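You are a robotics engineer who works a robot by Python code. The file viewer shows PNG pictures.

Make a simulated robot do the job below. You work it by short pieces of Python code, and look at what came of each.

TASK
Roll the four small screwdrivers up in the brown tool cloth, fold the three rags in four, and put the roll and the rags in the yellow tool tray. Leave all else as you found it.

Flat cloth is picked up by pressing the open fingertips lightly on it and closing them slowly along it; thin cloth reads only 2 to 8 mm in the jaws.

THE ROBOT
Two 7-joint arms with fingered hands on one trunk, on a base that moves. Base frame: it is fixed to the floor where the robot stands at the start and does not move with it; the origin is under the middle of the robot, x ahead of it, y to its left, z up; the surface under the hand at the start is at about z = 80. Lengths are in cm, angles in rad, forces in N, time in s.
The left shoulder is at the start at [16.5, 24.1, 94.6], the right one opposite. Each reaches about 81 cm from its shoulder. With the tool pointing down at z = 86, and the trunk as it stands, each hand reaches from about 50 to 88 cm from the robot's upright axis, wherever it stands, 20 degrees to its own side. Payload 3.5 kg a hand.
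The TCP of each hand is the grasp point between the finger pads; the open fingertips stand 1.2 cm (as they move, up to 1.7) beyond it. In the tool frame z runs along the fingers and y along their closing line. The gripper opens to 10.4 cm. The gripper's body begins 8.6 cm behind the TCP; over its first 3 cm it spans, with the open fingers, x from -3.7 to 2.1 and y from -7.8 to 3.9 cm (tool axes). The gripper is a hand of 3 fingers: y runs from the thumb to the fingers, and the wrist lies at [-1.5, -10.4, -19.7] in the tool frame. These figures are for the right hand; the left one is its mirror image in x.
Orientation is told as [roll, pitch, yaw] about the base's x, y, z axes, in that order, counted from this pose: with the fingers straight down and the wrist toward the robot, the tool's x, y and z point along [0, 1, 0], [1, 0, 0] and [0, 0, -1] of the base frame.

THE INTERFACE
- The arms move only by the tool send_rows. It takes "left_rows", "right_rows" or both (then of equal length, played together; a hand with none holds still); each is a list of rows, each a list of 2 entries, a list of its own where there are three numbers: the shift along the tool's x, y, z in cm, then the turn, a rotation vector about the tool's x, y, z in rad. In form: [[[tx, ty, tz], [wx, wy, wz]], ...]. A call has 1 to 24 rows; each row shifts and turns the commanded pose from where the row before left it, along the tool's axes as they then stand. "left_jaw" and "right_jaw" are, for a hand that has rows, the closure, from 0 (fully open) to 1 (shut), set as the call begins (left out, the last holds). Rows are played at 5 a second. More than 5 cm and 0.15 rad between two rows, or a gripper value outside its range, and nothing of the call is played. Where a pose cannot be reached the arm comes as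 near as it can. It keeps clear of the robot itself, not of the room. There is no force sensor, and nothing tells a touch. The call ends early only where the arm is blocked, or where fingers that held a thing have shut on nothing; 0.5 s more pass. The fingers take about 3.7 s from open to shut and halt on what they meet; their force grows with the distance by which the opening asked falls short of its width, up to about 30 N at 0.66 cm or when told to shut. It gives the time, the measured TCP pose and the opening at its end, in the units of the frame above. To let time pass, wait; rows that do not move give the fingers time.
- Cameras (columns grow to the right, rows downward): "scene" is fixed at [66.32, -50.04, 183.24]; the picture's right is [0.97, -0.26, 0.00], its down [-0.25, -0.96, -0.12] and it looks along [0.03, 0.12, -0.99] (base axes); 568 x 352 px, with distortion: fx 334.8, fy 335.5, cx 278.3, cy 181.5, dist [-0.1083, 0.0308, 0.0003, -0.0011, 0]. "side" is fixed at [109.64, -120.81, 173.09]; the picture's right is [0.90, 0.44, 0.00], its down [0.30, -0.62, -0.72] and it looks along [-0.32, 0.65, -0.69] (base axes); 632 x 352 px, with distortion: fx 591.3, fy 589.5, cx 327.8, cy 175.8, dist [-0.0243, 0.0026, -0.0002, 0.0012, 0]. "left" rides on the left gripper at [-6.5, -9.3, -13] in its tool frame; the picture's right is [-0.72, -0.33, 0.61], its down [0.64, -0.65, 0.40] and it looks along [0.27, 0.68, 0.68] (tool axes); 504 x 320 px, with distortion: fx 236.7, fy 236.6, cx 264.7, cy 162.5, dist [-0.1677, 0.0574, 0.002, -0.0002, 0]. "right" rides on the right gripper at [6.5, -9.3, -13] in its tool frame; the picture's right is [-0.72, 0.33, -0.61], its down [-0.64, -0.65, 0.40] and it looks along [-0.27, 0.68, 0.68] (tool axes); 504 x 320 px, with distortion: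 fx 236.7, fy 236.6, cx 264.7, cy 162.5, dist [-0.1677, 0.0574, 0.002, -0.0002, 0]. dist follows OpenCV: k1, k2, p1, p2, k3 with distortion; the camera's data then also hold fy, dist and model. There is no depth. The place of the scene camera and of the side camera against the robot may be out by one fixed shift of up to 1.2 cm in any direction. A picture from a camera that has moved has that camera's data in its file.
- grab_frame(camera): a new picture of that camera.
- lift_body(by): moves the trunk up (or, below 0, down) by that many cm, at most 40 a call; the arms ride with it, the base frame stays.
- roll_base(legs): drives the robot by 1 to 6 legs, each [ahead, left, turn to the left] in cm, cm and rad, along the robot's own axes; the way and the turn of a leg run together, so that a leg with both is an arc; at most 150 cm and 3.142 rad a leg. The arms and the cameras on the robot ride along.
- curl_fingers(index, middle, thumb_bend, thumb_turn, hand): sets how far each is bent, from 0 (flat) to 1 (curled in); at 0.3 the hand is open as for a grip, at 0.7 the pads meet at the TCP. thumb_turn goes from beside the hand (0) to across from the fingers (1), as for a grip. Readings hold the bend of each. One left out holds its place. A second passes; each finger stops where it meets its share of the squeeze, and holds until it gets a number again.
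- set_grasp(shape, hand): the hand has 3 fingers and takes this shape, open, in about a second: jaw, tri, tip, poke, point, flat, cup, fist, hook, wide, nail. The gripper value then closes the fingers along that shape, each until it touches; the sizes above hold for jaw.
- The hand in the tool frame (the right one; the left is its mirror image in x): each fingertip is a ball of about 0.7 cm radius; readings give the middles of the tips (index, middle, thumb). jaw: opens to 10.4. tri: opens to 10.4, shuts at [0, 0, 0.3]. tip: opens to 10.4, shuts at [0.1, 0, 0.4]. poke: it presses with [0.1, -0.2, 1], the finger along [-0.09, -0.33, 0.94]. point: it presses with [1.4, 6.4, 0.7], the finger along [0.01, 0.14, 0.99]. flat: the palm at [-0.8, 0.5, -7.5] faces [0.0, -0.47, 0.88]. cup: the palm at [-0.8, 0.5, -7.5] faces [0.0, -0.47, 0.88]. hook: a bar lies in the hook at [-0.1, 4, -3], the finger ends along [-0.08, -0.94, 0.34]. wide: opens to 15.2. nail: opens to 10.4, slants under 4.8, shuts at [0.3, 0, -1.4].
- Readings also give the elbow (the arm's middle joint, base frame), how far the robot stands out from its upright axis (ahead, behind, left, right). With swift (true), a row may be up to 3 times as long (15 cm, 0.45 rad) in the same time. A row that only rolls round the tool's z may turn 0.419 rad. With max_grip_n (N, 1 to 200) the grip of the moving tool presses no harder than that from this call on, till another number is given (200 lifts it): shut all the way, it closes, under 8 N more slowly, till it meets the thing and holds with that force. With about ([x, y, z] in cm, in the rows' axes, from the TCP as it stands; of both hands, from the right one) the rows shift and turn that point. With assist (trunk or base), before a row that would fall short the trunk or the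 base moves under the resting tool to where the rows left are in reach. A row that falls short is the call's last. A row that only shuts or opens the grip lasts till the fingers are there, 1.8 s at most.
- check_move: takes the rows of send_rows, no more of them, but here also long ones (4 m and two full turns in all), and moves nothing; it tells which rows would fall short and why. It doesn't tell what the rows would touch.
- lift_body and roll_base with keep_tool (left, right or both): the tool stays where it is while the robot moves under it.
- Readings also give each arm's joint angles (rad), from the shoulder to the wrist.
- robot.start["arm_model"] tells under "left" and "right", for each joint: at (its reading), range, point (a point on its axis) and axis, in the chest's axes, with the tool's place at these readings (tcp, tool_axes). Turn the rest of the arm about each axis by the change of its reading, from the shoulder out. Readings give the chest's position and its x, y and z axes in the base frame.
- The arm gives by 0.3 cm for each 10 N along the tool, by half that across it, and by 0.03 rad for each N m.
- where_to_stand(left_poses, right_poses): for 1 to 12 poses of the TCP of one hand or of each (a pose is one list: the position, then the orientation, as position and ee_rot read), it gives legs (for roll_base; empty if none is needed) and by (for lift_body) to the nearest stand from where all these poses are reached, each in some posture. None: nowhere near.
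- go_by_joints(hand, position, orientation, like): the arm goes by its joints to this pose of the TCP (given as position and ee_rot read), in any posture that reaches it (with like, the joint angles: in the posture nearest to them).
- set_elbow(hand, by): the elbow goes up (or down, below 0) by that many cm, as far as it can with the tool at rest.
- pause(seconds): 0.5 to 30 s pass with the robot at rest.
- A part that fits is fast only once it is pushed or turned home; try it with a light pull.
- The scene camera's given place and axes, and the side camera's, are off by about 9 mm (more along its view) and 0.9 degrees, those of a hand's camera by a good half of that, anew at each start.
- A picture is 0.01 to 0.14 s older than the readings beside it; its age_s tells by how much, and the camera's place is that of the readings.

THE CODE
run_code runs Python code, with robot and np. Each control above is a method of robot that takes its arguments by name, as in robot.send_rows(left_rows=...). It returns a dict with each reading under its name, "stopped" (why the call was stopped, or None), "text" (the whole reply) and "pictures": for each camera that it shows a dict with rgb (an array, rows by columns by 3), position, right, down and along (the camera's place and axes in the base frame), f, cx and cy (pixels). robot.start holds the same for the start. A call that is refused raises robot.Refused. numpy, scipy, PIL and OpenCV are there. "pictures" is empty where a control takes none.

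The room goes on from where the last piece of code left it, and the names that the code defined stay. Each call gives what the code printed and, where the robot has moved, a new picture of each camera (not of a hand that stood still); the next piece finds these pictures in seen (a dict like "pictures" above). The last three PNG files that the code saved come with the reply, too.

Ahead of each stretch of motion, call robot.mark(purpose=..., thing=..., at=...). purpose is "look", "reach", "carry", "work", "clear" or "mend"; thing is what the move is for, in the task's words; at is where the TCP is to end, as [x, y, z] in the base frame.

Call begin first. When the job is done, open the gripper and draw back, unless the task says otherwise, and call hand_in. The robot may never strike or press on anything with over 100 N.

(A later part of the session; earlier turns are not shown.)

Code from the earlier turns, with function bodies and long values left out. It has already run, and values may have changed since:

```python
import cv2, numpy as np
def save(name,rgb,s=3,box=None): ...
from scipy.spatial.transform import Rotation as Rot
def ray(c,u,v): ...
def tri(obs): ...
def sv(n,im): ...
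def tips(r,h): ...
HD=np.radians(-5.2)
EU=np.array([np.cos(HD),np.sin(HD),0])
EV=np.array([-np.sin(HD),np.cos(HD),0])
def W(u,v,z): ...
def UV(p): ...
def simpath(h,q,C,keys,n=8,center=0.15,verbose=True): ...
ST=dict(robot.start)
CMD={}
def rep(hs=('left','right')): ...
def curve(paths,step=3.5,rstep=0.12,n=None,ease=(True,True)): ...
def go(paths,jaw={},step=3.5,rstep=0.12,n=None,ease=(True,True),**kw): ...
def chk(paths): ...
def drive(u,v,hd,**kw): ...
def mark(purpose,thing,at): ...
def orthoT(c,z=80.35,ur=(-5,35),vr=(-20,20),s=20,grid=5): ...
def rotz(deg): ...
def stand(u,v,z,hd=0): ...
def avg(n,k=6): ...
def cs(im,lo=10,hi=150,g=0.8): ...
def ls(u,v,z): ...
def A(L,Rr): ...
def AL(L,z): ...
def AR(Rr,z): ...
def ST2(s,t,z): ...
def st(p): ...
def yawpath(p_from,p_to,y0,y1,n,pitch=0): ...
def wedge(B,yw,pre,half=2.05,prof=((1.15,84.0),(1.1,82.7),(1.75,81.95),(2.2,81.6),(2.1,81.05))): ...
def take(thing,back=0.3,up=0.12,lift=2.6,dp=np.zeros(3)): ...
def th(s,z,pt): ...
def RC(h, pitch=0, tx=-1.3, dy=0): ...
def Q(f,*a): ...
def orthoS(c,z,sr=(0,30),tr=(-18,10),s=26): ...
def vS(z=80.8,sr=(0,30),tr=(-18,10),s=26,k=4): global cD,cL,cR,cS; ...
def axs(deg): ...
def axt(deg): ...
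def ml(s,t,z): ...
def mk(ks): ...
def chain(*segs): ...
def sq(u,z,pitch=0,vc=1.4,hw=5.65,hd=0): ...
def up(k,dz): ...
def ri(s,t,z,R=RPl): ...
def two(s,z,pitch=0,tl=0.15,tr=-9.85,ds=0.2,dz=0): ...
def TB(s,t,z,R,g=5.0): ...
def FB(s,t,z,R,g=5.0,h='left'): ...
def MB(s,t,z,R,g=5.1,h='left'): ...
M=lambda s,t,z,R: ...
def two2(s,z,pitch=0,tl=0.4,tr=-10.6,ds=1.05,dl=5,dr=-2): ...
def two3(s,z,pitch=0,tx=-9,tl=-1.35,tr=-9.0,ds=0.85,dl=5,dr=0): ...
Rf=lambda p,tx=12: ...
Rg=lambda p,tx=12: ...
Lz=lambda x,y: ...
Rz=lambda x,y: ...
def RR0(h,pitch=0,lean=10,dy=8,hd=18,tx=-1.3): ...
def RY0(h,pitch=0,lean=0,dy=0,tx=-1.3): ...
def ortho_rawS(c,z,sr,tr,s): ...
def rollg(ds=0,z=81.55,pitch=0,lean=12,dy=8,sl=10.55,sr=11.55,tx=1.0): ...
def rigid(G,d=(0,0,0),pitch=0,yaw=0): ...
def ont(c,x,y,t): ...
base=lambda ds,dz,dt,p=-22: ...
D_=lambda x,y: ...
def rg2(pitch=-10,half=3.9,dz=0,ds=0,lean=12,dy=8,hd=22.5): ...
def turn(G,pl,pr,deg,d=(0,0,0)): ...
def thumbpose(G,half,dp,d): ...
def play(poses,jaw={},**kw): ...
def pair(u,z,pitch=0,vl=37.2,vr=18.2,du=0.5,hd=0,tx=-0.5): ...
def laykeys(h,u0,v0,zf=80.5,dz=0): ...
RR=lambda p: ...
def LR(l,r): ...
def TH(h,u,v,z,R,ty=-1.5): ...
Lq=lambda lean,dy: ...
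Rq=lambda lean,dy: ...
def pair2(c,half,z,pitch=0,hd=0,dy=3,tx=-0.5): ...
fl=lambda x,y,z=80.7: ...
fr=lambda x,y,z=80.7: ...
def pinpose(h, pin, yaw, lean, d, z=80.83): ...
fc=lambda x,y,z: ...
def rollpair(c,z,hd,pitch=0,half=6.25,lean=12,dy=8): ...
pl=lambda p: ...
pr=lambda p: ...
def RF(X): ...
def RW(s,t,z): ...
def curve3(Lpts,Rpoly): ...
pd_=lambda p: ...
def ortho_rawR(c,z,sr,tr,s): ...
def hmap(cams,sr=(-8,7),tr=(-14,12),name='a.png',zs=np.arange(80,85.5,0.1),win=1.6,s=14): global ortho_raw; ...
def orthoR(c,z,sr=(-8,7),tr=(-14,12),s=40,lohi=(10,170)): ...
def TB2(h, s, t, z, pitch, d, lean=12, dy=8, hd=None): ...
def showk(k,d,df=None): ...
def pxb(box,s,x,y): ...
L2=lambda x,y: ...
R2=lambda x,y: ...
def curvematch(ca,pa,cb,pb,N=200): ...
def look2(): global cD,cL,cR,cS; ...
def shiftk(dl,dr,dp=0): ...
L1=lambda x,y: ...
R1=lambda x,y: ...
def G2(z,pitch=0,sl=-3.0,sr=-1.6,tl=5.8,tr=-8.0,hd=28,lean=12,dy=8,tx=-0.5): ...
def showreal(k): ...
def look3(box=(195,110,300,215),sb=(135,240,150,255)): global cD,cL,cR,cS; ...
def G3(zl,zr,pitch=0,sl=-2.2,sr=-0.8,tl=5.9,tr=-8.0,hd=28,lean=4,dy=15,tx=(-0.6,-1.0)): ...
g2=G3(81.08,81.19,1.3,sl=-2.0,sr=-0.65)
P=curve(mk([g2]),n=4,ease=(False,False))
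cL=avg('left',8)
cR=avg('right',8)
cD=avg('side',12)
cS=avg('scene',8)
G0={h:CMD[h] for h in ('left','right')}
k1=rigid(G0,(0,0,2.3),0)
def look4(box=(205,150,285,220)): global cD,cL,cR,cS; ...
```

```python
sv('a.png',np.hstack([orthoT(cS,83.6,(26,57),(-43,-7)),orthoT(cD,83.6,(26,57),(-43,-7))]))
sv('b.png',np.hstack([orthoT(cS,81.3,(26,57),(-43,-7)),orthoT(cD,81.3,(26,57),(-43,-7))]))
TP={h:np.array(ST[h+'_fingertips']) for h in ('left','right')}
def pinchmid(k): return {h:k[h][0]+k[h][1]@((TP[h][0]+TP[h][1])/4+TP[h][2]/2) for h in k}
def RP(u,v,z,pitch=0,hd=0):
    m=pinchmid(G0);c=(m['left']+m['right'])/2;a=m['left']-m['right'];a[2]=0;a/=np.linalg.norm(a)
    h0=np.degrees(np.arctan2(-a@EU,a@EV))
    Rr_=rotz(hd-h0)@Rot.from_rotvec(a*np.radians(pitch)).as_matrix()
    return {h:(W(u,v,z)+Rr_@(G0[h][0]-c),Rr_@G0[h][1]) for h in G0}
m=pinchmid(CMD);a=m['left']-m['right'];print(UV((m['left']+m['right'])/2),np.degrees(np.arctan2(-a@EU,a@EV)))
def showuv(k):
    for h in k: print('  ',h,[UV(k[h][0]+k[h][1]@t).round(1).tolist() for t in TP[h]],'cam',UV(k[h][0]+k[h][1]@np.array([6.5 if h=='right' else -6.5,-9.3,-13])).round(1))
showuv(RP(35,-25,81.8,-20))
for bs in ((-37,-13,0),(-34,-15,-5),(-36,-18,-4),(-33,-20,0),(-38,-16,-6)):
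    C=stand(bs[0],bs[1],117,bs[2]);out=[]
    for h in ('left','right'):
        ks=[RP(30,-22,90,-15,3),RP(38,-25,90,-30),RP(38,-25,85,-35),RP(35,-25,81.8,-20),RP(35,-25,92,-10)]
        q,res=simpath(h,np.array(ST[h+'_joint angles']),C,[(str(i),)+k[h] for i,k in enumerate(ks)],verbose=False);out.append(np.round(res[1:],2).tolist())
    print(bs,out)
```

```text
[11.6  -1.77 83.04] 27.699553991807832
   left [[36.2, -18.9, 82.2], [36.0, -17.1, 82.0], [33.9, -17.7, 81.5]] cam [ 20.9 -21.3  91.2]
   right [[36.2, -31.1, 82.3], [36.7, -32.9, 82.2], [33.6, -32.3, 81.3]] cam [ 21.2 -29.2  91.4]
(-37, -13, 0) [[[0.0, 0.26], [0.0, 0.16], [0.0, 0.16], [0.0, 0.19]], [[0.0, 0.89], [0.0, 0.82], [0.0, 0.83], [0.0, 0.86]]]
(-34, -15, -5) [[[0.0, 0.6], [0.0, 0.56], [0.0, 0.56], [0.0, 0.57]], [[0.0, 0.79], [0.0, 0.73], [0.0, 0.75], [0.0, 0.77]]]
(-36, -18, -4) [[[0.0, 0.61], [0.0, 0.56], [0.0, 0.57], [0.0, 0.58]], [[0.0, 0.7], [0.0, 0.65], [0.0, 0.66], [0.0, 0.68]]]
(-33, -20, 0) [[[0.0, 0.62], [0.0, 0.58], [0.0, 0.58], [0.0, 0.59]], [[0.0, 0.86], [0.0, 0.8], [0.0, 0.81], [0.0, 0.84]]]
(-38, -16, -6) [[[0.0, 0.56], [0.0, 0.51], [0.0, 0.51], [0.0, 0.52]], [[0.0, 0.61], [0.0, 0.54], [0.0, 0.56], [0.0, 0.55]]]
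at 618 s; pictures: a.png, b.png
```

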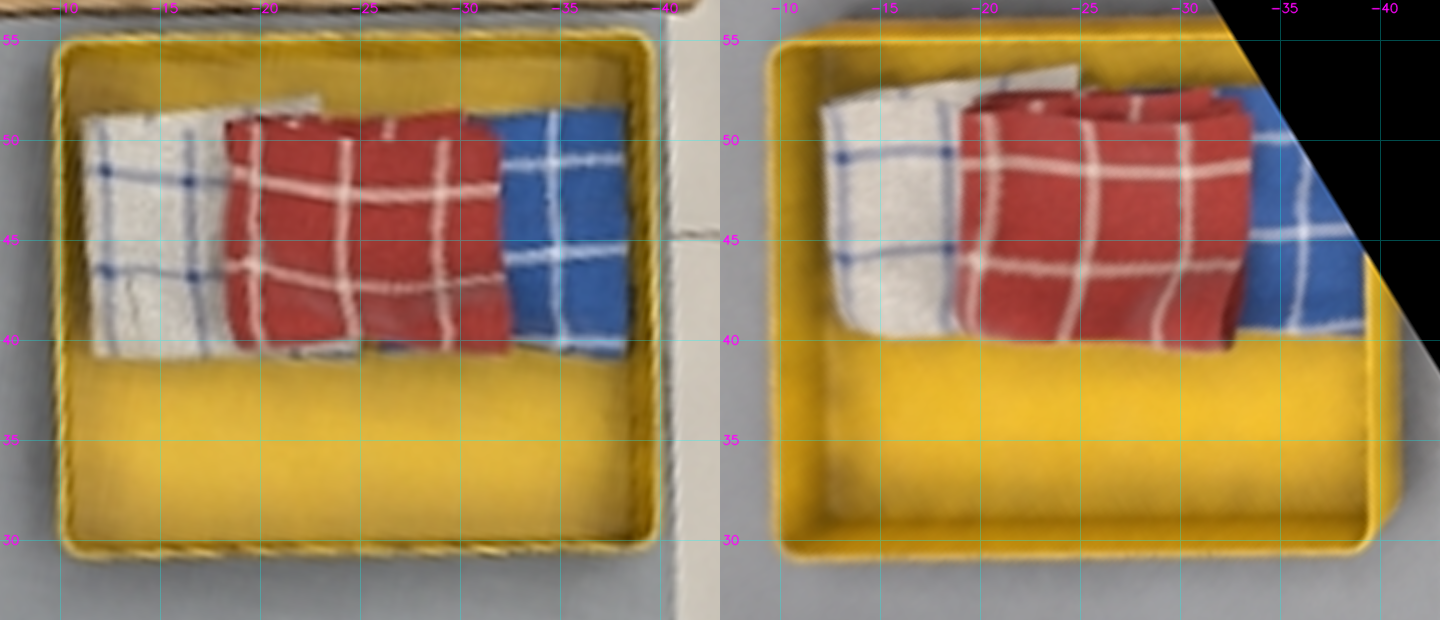

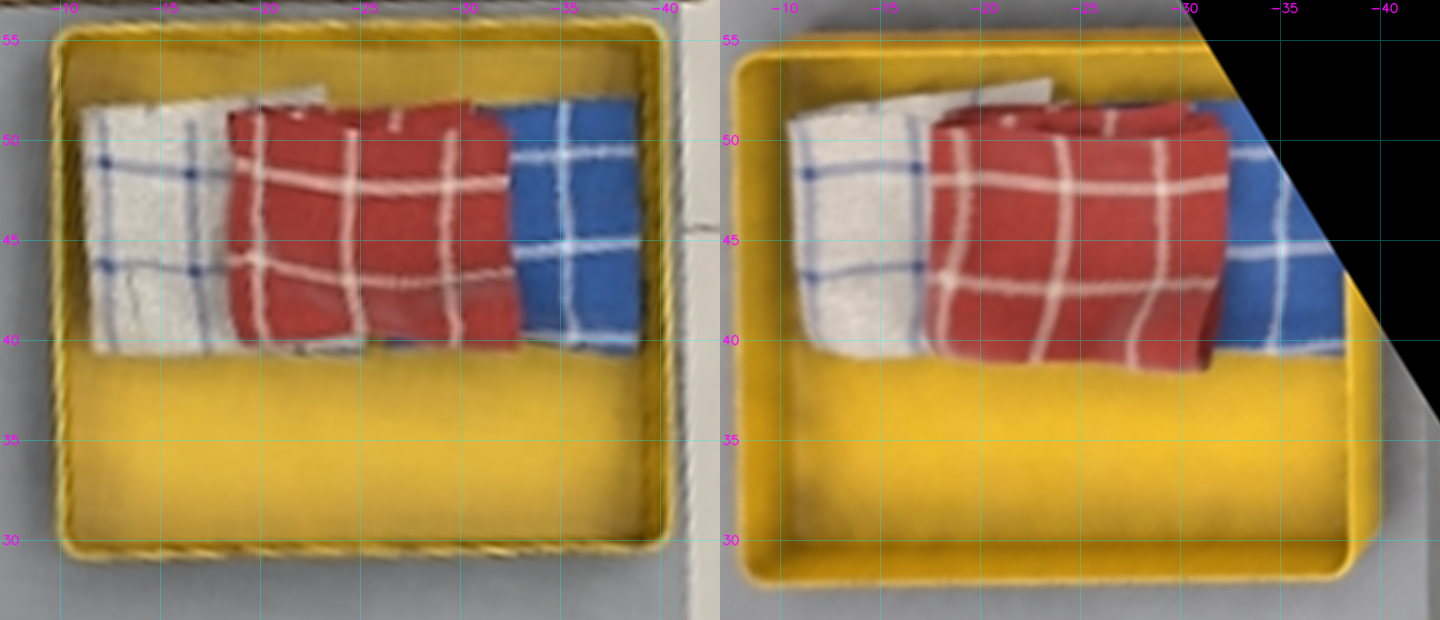

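```python
k1=RP(12.3,-2.0,86.0,-5,27.3);k2=RP(15,-3.5,89.5,-15,24)
P=curve(mk([k1,k2]),step=1.0,rstep=0.05)
if 'every row' in chk(P)['text']:
    mark('carry','the roll',RP(35.5,-25,82,-20)['right'][0])
    r=play(P)
    look4((205,90,315,205))
```

```text
every row is in reach
left fingertips at the last pose, as now bent (base frame): [[50.1, -34.2, 89.8], [49.3, -32.5, 89.7], [47.5, -33.8, 89.3]]
right fingertips at the last pose, as now bent (base frame): [[54.0, -45.7, 89.8], [55.0, -47.3, 89.8], [51.9, -47.7, 89.1]]
left 0.64 [[1.48, 2.13, 89.78], [1.21, 3.97, 89.77], [-0.58, 3.19, 89.51]] [[-0.58, 0.88, 0.45], [1.12, 0.16, 0.29], [-0.09, -1.38, 0.15]] err [-0.06 -0.    0.05]
right 0.49 [[1.66, -10.08, 89.89], [2.1, -11.91, 89.77], [-1.05, -11.28, 89.16]] [[0.75, 0.63, 0.47], [-1.13, 0.52, 0.55], [0.34, -2.4, 0.39]] err [ 0.    0.03 -0.  ]
None
at 621 s; pictures: scene, right, left, side, a.png, b.png
```

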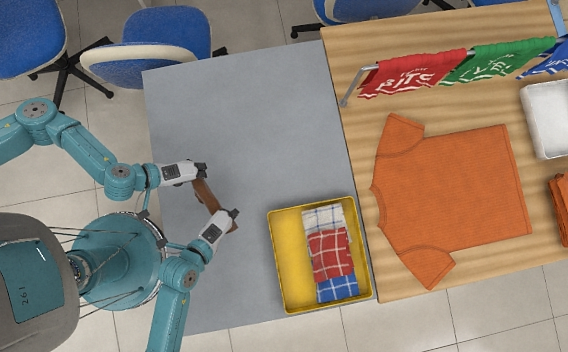

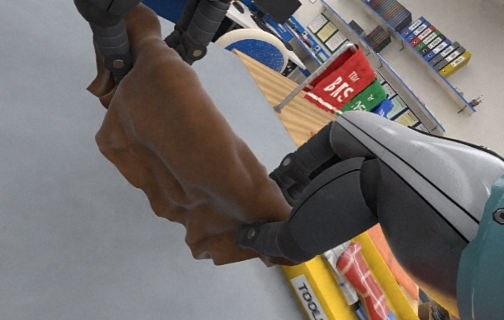

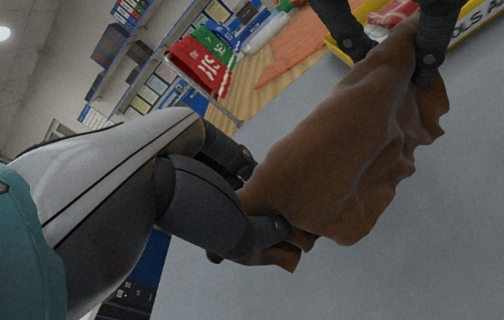

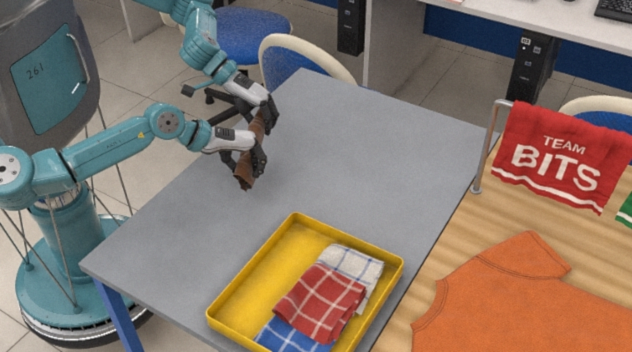

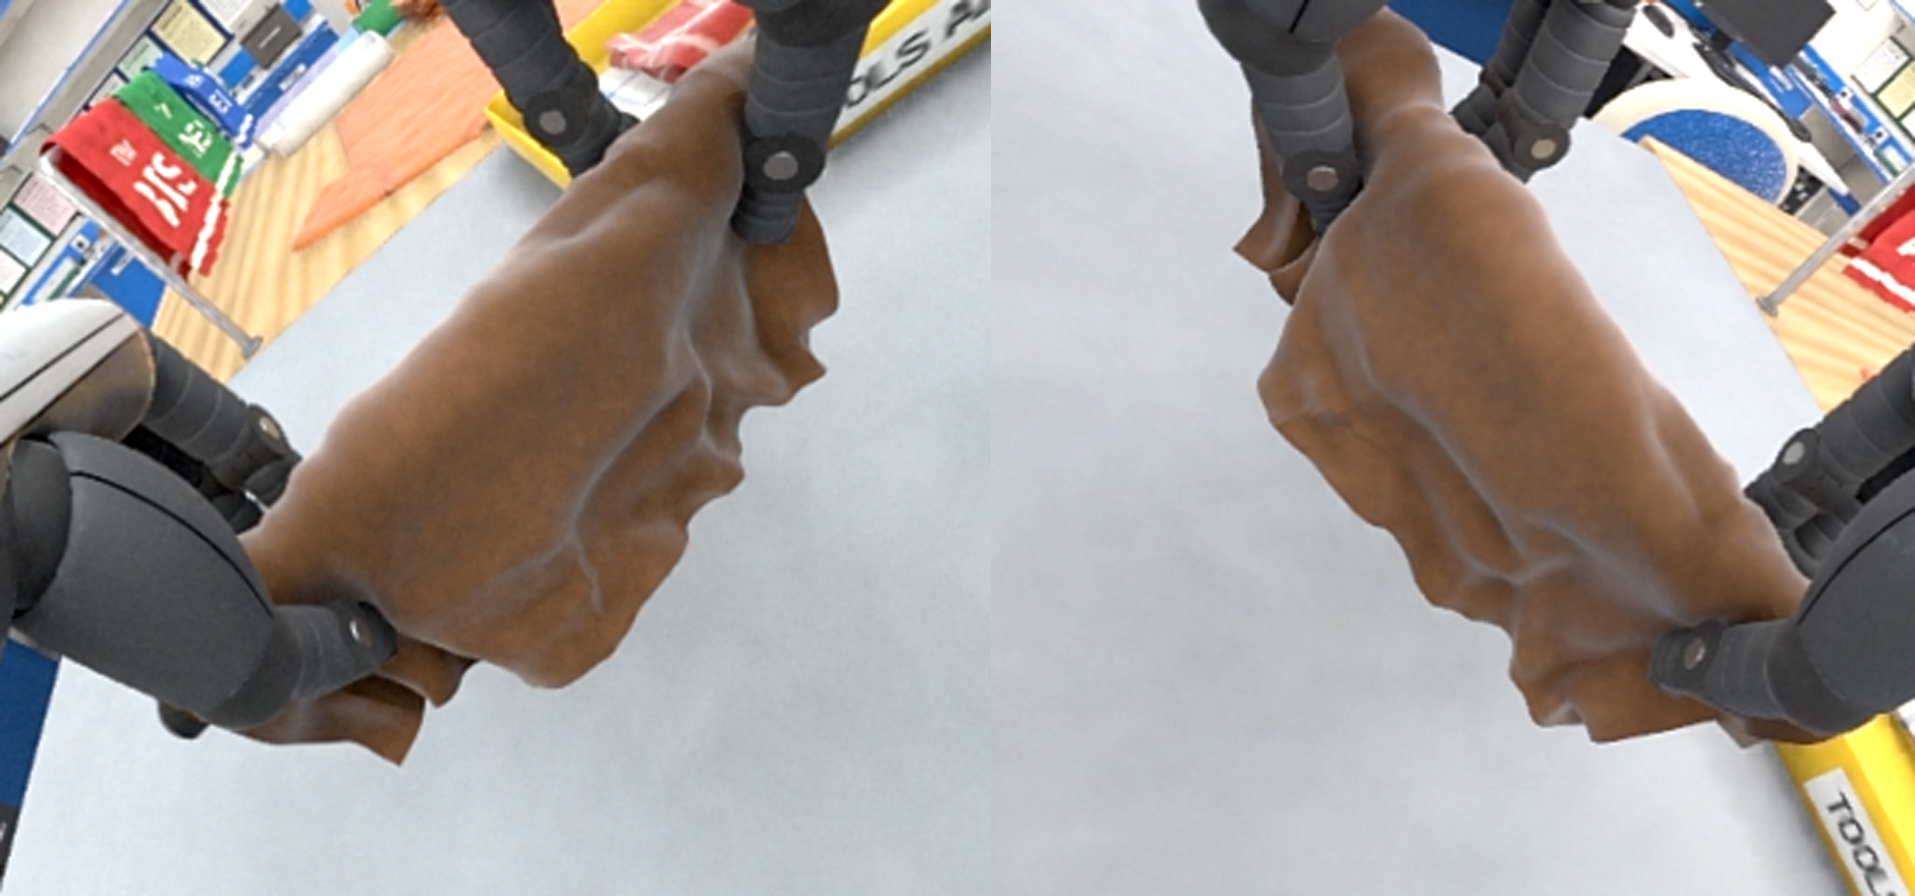

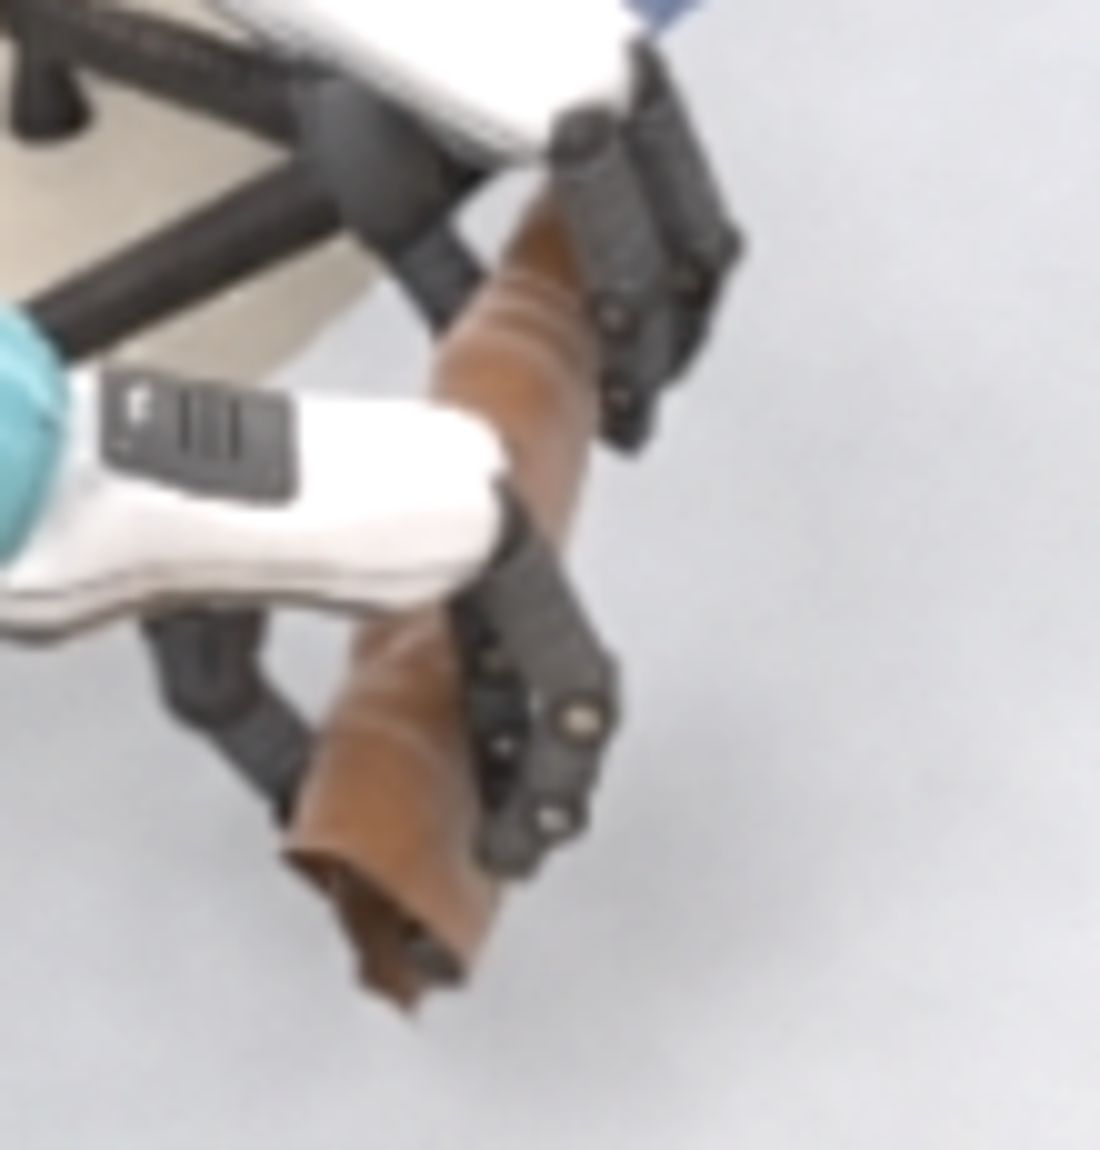

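```python
La=lambda x,y:(150+x/2.8-0.5,y/2.8-0.5); Ra=lambda x,y:((x-991)/2.8-0.5,y/2.8-0.5)
def rel(X):
    m=pinchmid(CMD);c=(m['left']+m['right'])/2;a=m['left']-m['right'];a[2]=0;a/=np.linalg.norm(a);f=np.cross(a,[0,0,1])
    d=X-c;return np.round([d@f,d@a,d[2]],1).tolist()
for h in ('left','right'): print(h,[rel(t) for t in tips(ST,h)])
Ledge=[(402,765),(424,706),(440,706),(470,662),(550,688),(610,655),(685,545),(700,510),(742,480),(745,410),(785,403),(826,372),(808,335),(838,305),(810,200)]
Redge=[(1235,250),(1270,272),(1290,300),(1260,390),(1280,430),(1385,527),(1420,590),(1440,607),(1505,630),(1510,675),(1540,725),(1580,712),(1595,741),(1715,720)]
def cm2(ca,pa,cb,pb,N=500):
    pb=np.array(pb,float);s=np.r_[0,np.cumsum(np.linalg.norm(np.diff(pb,axis=0),axis=1))];ss=np.linspace(0,s[-1],N)
    B=np.c_[np.interp(ss,s,pb[:,0]),np.interp(ss,s,pb[:,1])];RB=[ray(cb,*b) for b in B]
    for a in pa:
        o1,d1=ray(ca,*a);sg=np.array([(o2-o1)@np.cross(d1,d2) for o2,d2 in RB]);idx=np.where(np.sign(sg[1:])!=np.sign(sg[:-1]))[0]
        print(np.round(a),[rel(tri([(ca,*a),(cb,*B[i])])[0]) for i in idx])
cm2(cL,[La(*p) for p in Ledge],cR,[Ra(*p) for p in Redge])
save('a.png',cs(cL['rgb'],5,120),10,(195,215,320,290))
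save('b.png',cs(cS['rgb'],5,170),12,(160,150,250,245))
```

```text
left [[1.1, 6.1, 0.3], [0.8, 8.0, 0.3], [-1.0, 7.2, 0.0]]
right [[1.3, -6.1, 0.4], [1.7, -7.9, 0.3], [-1.5, -7.3, -0.3]]
[293. 273.] [[5.1, 12.7, -11.9], [-22.1, -0.9, 22.1]]
[301. 252.] [[-23.7, -0.1, 23.2]]
[307. 252.] [[-3.5, 6.8, -0.8], [-0.5, 7.7, -4.4], [-24.1, -0.1, 24.2]]
[317. 236.] [[-4.1, 5.4, 0.2], [-2.7, 5.7, -1.3], [-26.3, 0.8, 26.5]]
[346. 245.] [[-3.2, 5.0, -3.7], [3.4, 6.0, -13.5]]
[367. 233.] []
[394. 194.] [[-7.1, 1.5, 1.9], [-5.7, 1.0, -0.2]]
[400. 182.] [[-7.5, 1.2, 2.8], [-5.0, 0.1, -1.0], [-2.9, -0.8, -4.0], [-0.1, -2.0, -8.1], [21.8, -11.5, -39.9], [24.5, -12.7, -44.0]]
[414. 171.] [[-8.0, 0.7, 3.2], [-7.1, 0.2, 1.8]]
[416. 146.] [[-8.4, 0.5, 4.6], [-2.2, -3.7, -3.7], [-1.6, -4.1, -4.5], [5.1, -8.6, -13.5]]
[430. 143.] [[-8.7, 0.2, 4.5], [-6.9, -1.2, 1.9], [-6.5, -1.6, 1.3], [-4.8, -2.9, -1.1], [-0.7, -6.1, -7.2], [0.9, -7.3, -9.4]]
[444. 132.] [[-9.1, -0.2, 4.8], [-8.3, -0.9, 3.6]]
[438. 119.] [[-9.1, -0.1, 5.4], [-5.2, -3.8, 0.1], [-4.7, -4.1, -0.4], [-1.8, -6.9, -4.5]]
[449. 108.] [[-9.3, -0.3, 5.7], [-6.1, -3.7, 1.3], [-5.6, -4.2, 0.6], [-3.5, -6.4, -2.3]]
[439.  71.] [[-1.6, -8.8, -1.4]]
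at 621 s; pictures: a.png, b.png
```

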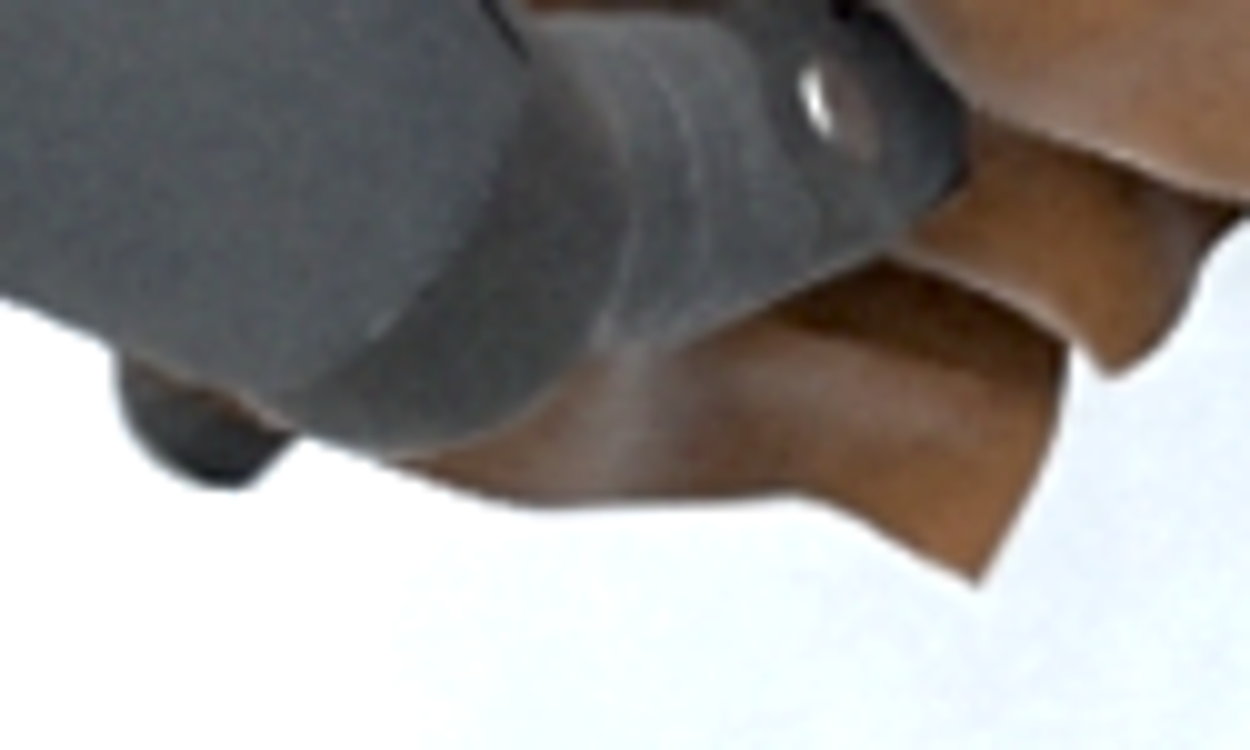

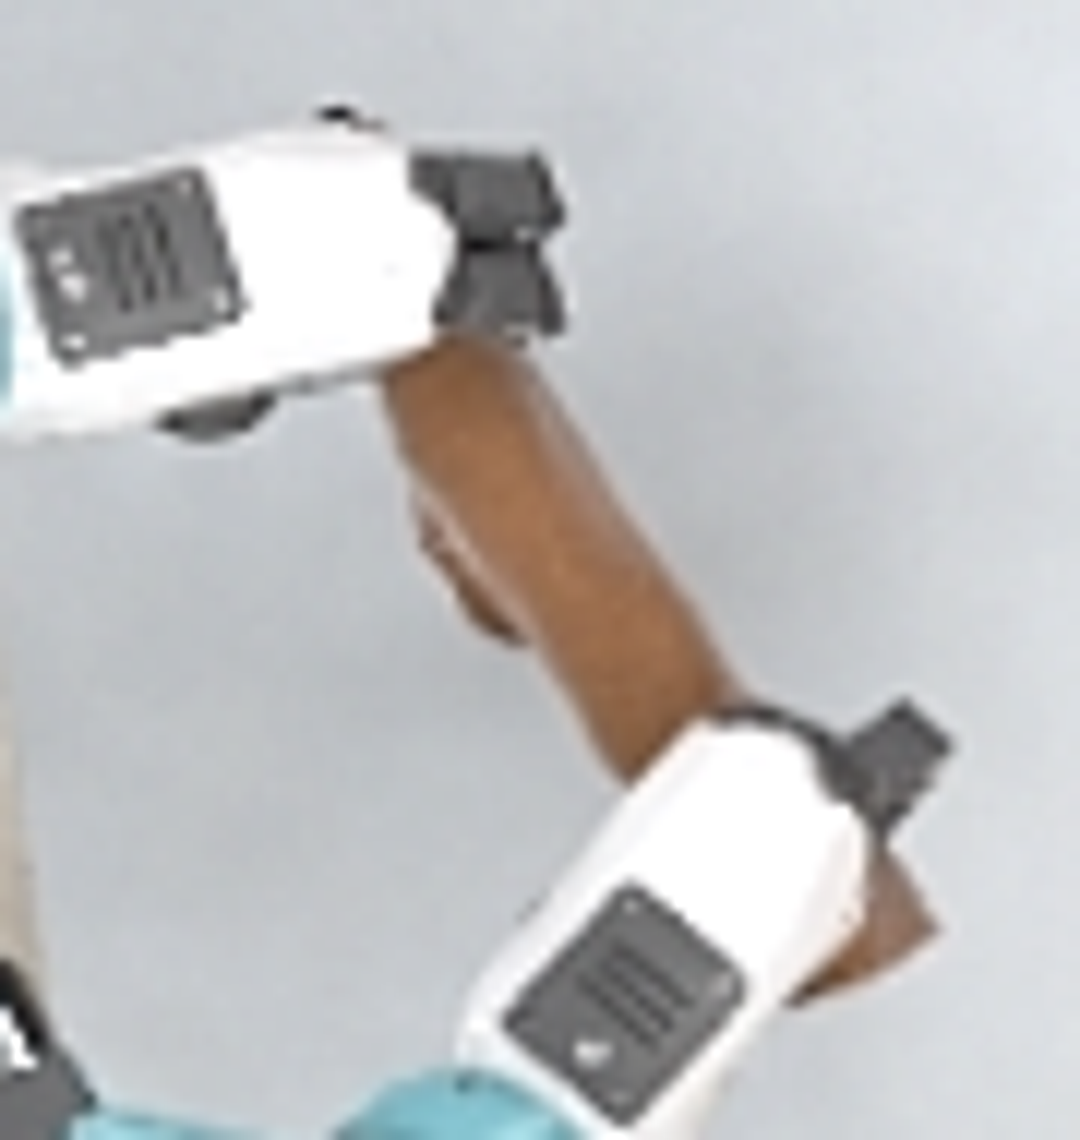

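```python
for a,b in [((402,765),(1235,250)),((424,706),(1270,272)),((440,706),(1290,300)),((550,688),(1260,390)),((610,655),(1280,430)),((685,545),(1385,527)),((742,480),(1435,603)),((745,410),(1505,630)),((785,403),(1510,675)),((826,372),(1540,725)),((838,305),(1595,741))]:
    X,e=tri([(cL,*La(*a)),(cR,*Ra(*b))]);print(rel(X),e)
X,e=tri([(cL,*pxb((195,215),10,200,440)),(cS,*pxb((160,150),12,345,125))]);print('butt',rel(X),e)
X,e=tri([(cS,*pxb((160,150),12,935,928)),(cD,*pxb((205,90),10,465,980))]);print('right front corner',rel(X),e)
X,e=tri([(cS,*pxb((160,150),12,795,1003)),(cD,*pxb((205,90),10,283,853))]);print('right rear top corner',rel(X),e)
```

```text
[-1.6, 9.3, -3.3] [0.12, 0.12]
[-1.8, 7.5, -2.3] [0.01, 0.01]
[-0.8, 7.6, -3.8] [0.13, 0.13]
[-3.1, 5.1, -3.9] [0.05, 0.05]
[-3.9, 3.4, -3.4] [0.1, 0.1]
[-3.0, 0.1, -4.0] [0.21, 0.21]
[-2.8, -2.2, -4.4] [0.13, 0.13]
[-1.8, -3.9, -4.2] [0.06, 0.06]
[-2.1, -5.0, -5.0] [0.07, 0.07]
[-2.1, -6.6, -5.5] [0.1, 0.1]
[-2.1, -7.8, -4.0] [0.07, 0.07]
butt [0.3, 11.9, 1.4] [0.18, 0.18]
right front corner [1.5, -11.0, -0.8] [0.02, 0.02]
right rear top corner [-1.9, -10.8, 2.3] [0.22, 0.22]
at 621 s; pictures: none, as the robot has not moved
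```

```python
x,y,a=ST['robot x, y, heading'];b0=UV(np.array([x,y,0]));print(b0,np.degrees(a-HD))
m=pinchmid(CMD);c=UV((m['left']+m['right'])/2)
def after(bu,bv,bh,p):
    th=np.radians(bh)-(a-HD);d=np.array(p[:2])-b0[:2]
    return np.array([bu,bv])+np.array([[np.cos(th),-np.sin(th)],[np.sin(th),np.cos(th)]])@d
e=rotz(24)@EV
pr_=UV((m['left']+m['right'])/2-e*11.2);pl_=UV((m['left']+m['right'])/2+e*12.4)
for bs in ((-36,-18,-4),(-37,-19,-4),(-37,-20,-5)):
    print(bs,after(*bs,c).round(1),after(*bs,pr_).round(1),after(*bs,pl_).round(1))
    C=stand(bs[0],bs[1],117,bs[2]);out=[]
    for h in ('left','right'):
        ks=[RP(30,-24,91,-20,3),RP(39,-26.8,90,-38),RP(39,-26.8,85,-40),RP(35,-26.8,81.7,-5),RP(35,-26.8,92,-5)]
        q,res=simpath(h,np.array(ST[h+'_joint angles']),C,[(str(i),)+k[h] for i,k in enumerate(ks)],verbose=False);out.append(np.round(res[1:],2).tolist())
    print(out)
```

```text
[-45.96 -19.18   0.  ] 13.966254265501595
(-36, -18, -4) [ 26.8 -21.9] [ 28. -33.] [25.5 -9.6]
[[[0.0, 0.54], [0.0, 0.48], [0.0, 0.38], [0.0, 0.4]], [[0.0, 0.72], [0.0, 0.63], [0.0, 0.55], [0.0, 0.58]]]
(-37, -19, -4) [ 25.8 -22.9] [ 27. -34.] [ 24.5 -10.6]
[[[0.0, 0.55], [0.0, 0.48], [0.0, 0.34], [0.0, 0.38]], [[0.0, 0.67], [0.0, 0.58], [0.0, 0.27], [0.0, 0.4]]]
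(-37, -20, -5) [ 25.7 -25. ] [ 26.7 -36.1] [ 24.7 -12.6]
[[[0.0, 0.6], [0.0, 0.54], [0.0, 0.44], [0.0, 0.47]], [[0.0, 0.61], [0.0, 0.52], [0.55, 0.08], [0.06, 0.16]]]
at 621 s; pictures: none, as the robot has not moved
```

```python
mark('carry','the roll',RP(35.3,-26.8,82,-8)['right'][0])
r=drive(-36,-18.8,-3.3)
rep()
m=pinchmid(CMD);a_=m['left']-m['right'];print(UV((m['left']+m['right'])/2),np.degrees(np.arctan2(-a_@EU,a_@EV)),np.linalg.norm(a_),a_[2])
look4((200,130,330,260))
```

```text
t 623.3 stopped: None base [-1.15, -51.22, -0.144] chest [4.19, -52.16, 117.2]
  left uvz [ 26.38 -14.83  89.96] err [0. 0. 0.] rot err 0.000 w 0.58 elbow [35.8, -22.4, 103.0] q [ 1.19  0.42 -1.19  1.67  0.31 -1.27  1.06]
     tips [[27.11, -15.51, 89.8], [26.56, -13.8, 89.83], [25.29, -14.83, 89.56]] tool [[-0.57, 0.75, 0.35], [1.04, -0.01, 0.14], [-0.16, -1.15, 0.11]] bend [0.7, 0.72, 0.65, 1.0]
  right uvz [ 28.55 -28.62  90.17] err [0. 0. 0.] rot err 0.000 w 0.43 elbow [26.5, -90.6, 104.8] q [ 1.25  0.45 -1.2   1.49  0.64 -0.88  0.64]
     tips [[28.86, -27.81, 89.8], [29.0, -29.6, 89.84], [26.79, -29.24, 89.3]] tool [[0.63, 0.48, 0.52], [-1.08, -0.05, 0.32], [0.1, -2.03, 0.35]] bend [0.7, 0.72, 0.61, 1.0]
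[ 26.91 -21.75  89.51] 7.266133512075749 14.306582306091613 0.019247967964233226
left 0.58 [[6.58, -19.91, 89.8], [6.77, -18.12, 89.83], [5.19, -18.55, 89.56]] [[-0.57, 0.75, 0.35], [1.04, -0.01, 0.14], [-0.16, -1.15, 0.11]] err [0. 0. 0.]
right 0.43 [[3.18, -31.85, 89.8], [2.58, -33.55, 89.84], [0.7, -32.32, 89.3]] [[0.63, 0.48, 0.52], [-1.08, -0.05, 0.32], [0.1, -2.03, 0.35]] err [0. 0. 0.]
None
at 624 s; pictures: scene, right, left, side, a.png, b.png
```

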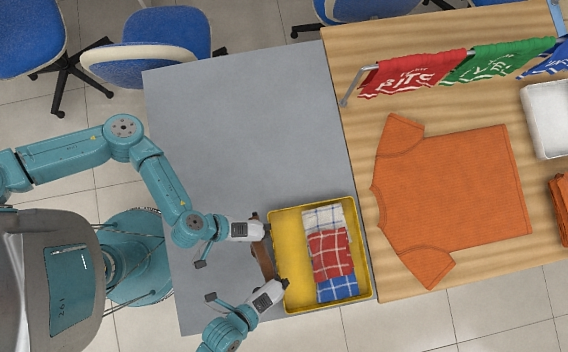

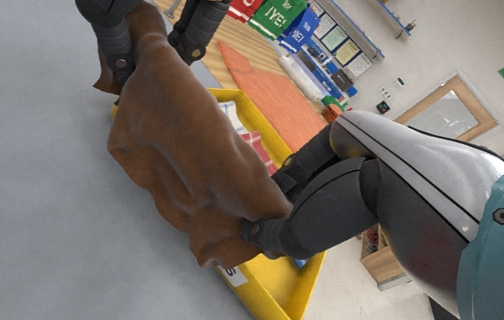

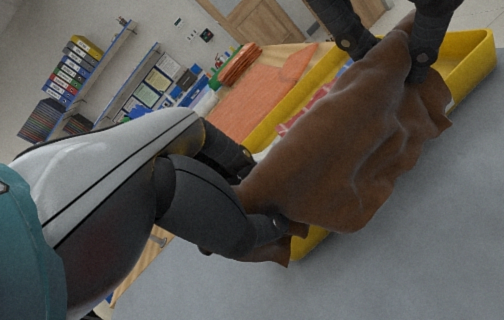

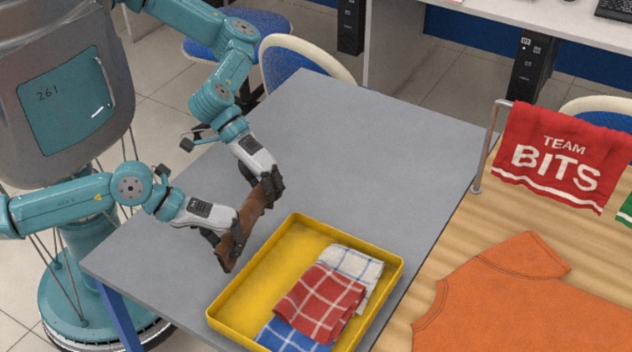

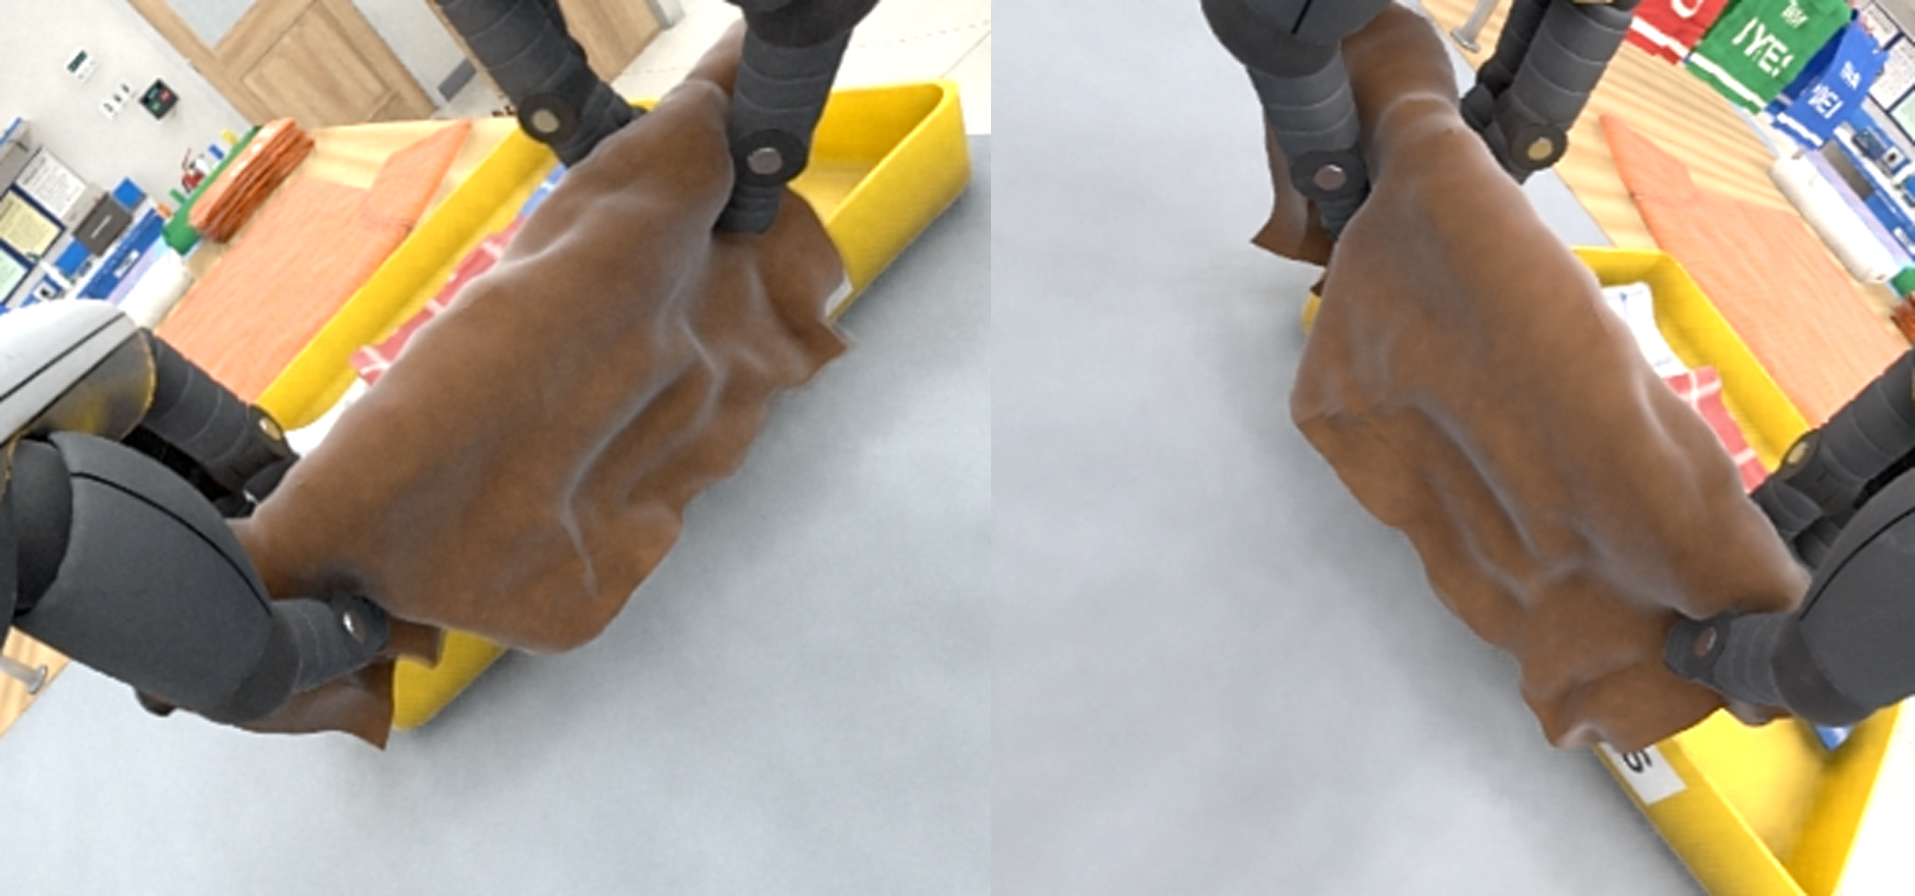

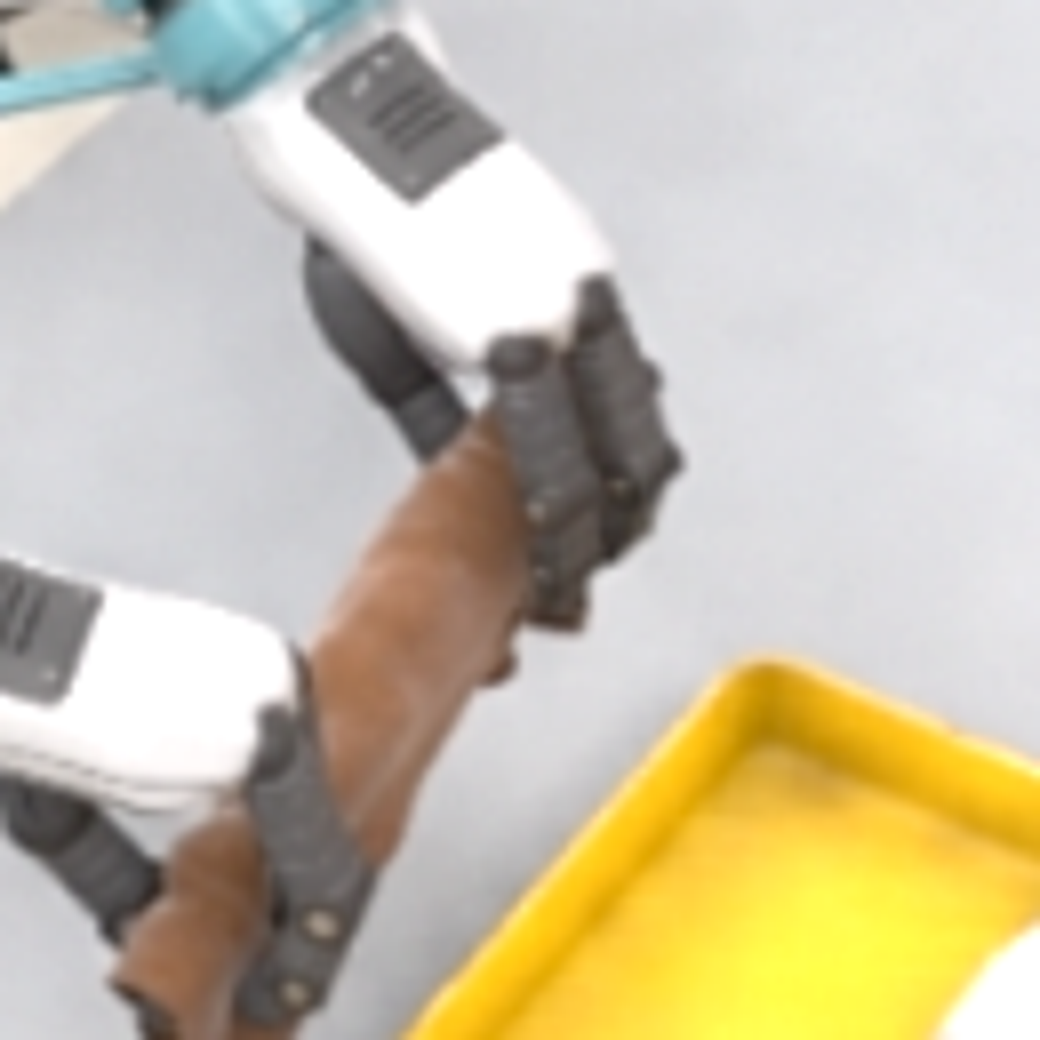

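```python
VC=-26.6
ks=[RP(30.5,-23.5,90.9,-23,4.8),RP(35.5,-25.8,90.4,-33,1.8),RP(38.8,VC,87.6,-40,0.8)]
P=curve(mk(ks),step=1.3,rstep=0.06);print(len(P['left']))
showuv(ks[-1])
if 'every row' in chk(P)['text']:
    r=play(P)
    look4((220,150,350,290))
    save('c.png',cs(cS['rgb'],5,190),8,(240,190,380,330))
```

```text
14
   left [[39.7, -20.5, 88.4], [39.5, -18.7, 88.1], [37.8, -19.3, 86.9]] cam [ 22.3 -23.1  91.6]
   right [[39.9, -32.7, 88.5], [40.3, -34.5, 88.6], [37.7, -33.9, 86.7]] cam [ 22.6 -31.   91.9]
every row is in reach
left fingertips at the last pose, as now bent (base frame): [[73.8, -59.4, 88.3], [73.6, -57.6, 88.1], [72.4, -58.4, 87.4]]
right fingertips at the last pose, as now bent (base frame): [[72.9, -71.9, 88.4], [72.7, -73.6, 88.4], [71.1, -72.8, 87.1]]
left 0.55 [[15.79, -29.3, 88.35], [16.26, -27.66, 88.18], [15.1, -28.04, 87.44]] [[-0.53, 0.68, 0.23], [1.04, -0.01, 0.14], [-0.04, -0.94, 0.18]] err [-0.03  0.01  0.02]
right 0.23 [[11.11, -40.87, 88.29], [10.26, -42.55, 88.29], [9.11, -41.23, 87.01]] [[0.63, 0.48, 0.52], [-1.15, -0.1, 0.31], [0.11, -1.86, 0.35]] err [-0.04  0.03 -0.07]
None
at 627 s; pictures: scene, right, left, side, a.png, b.png, c.png
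```

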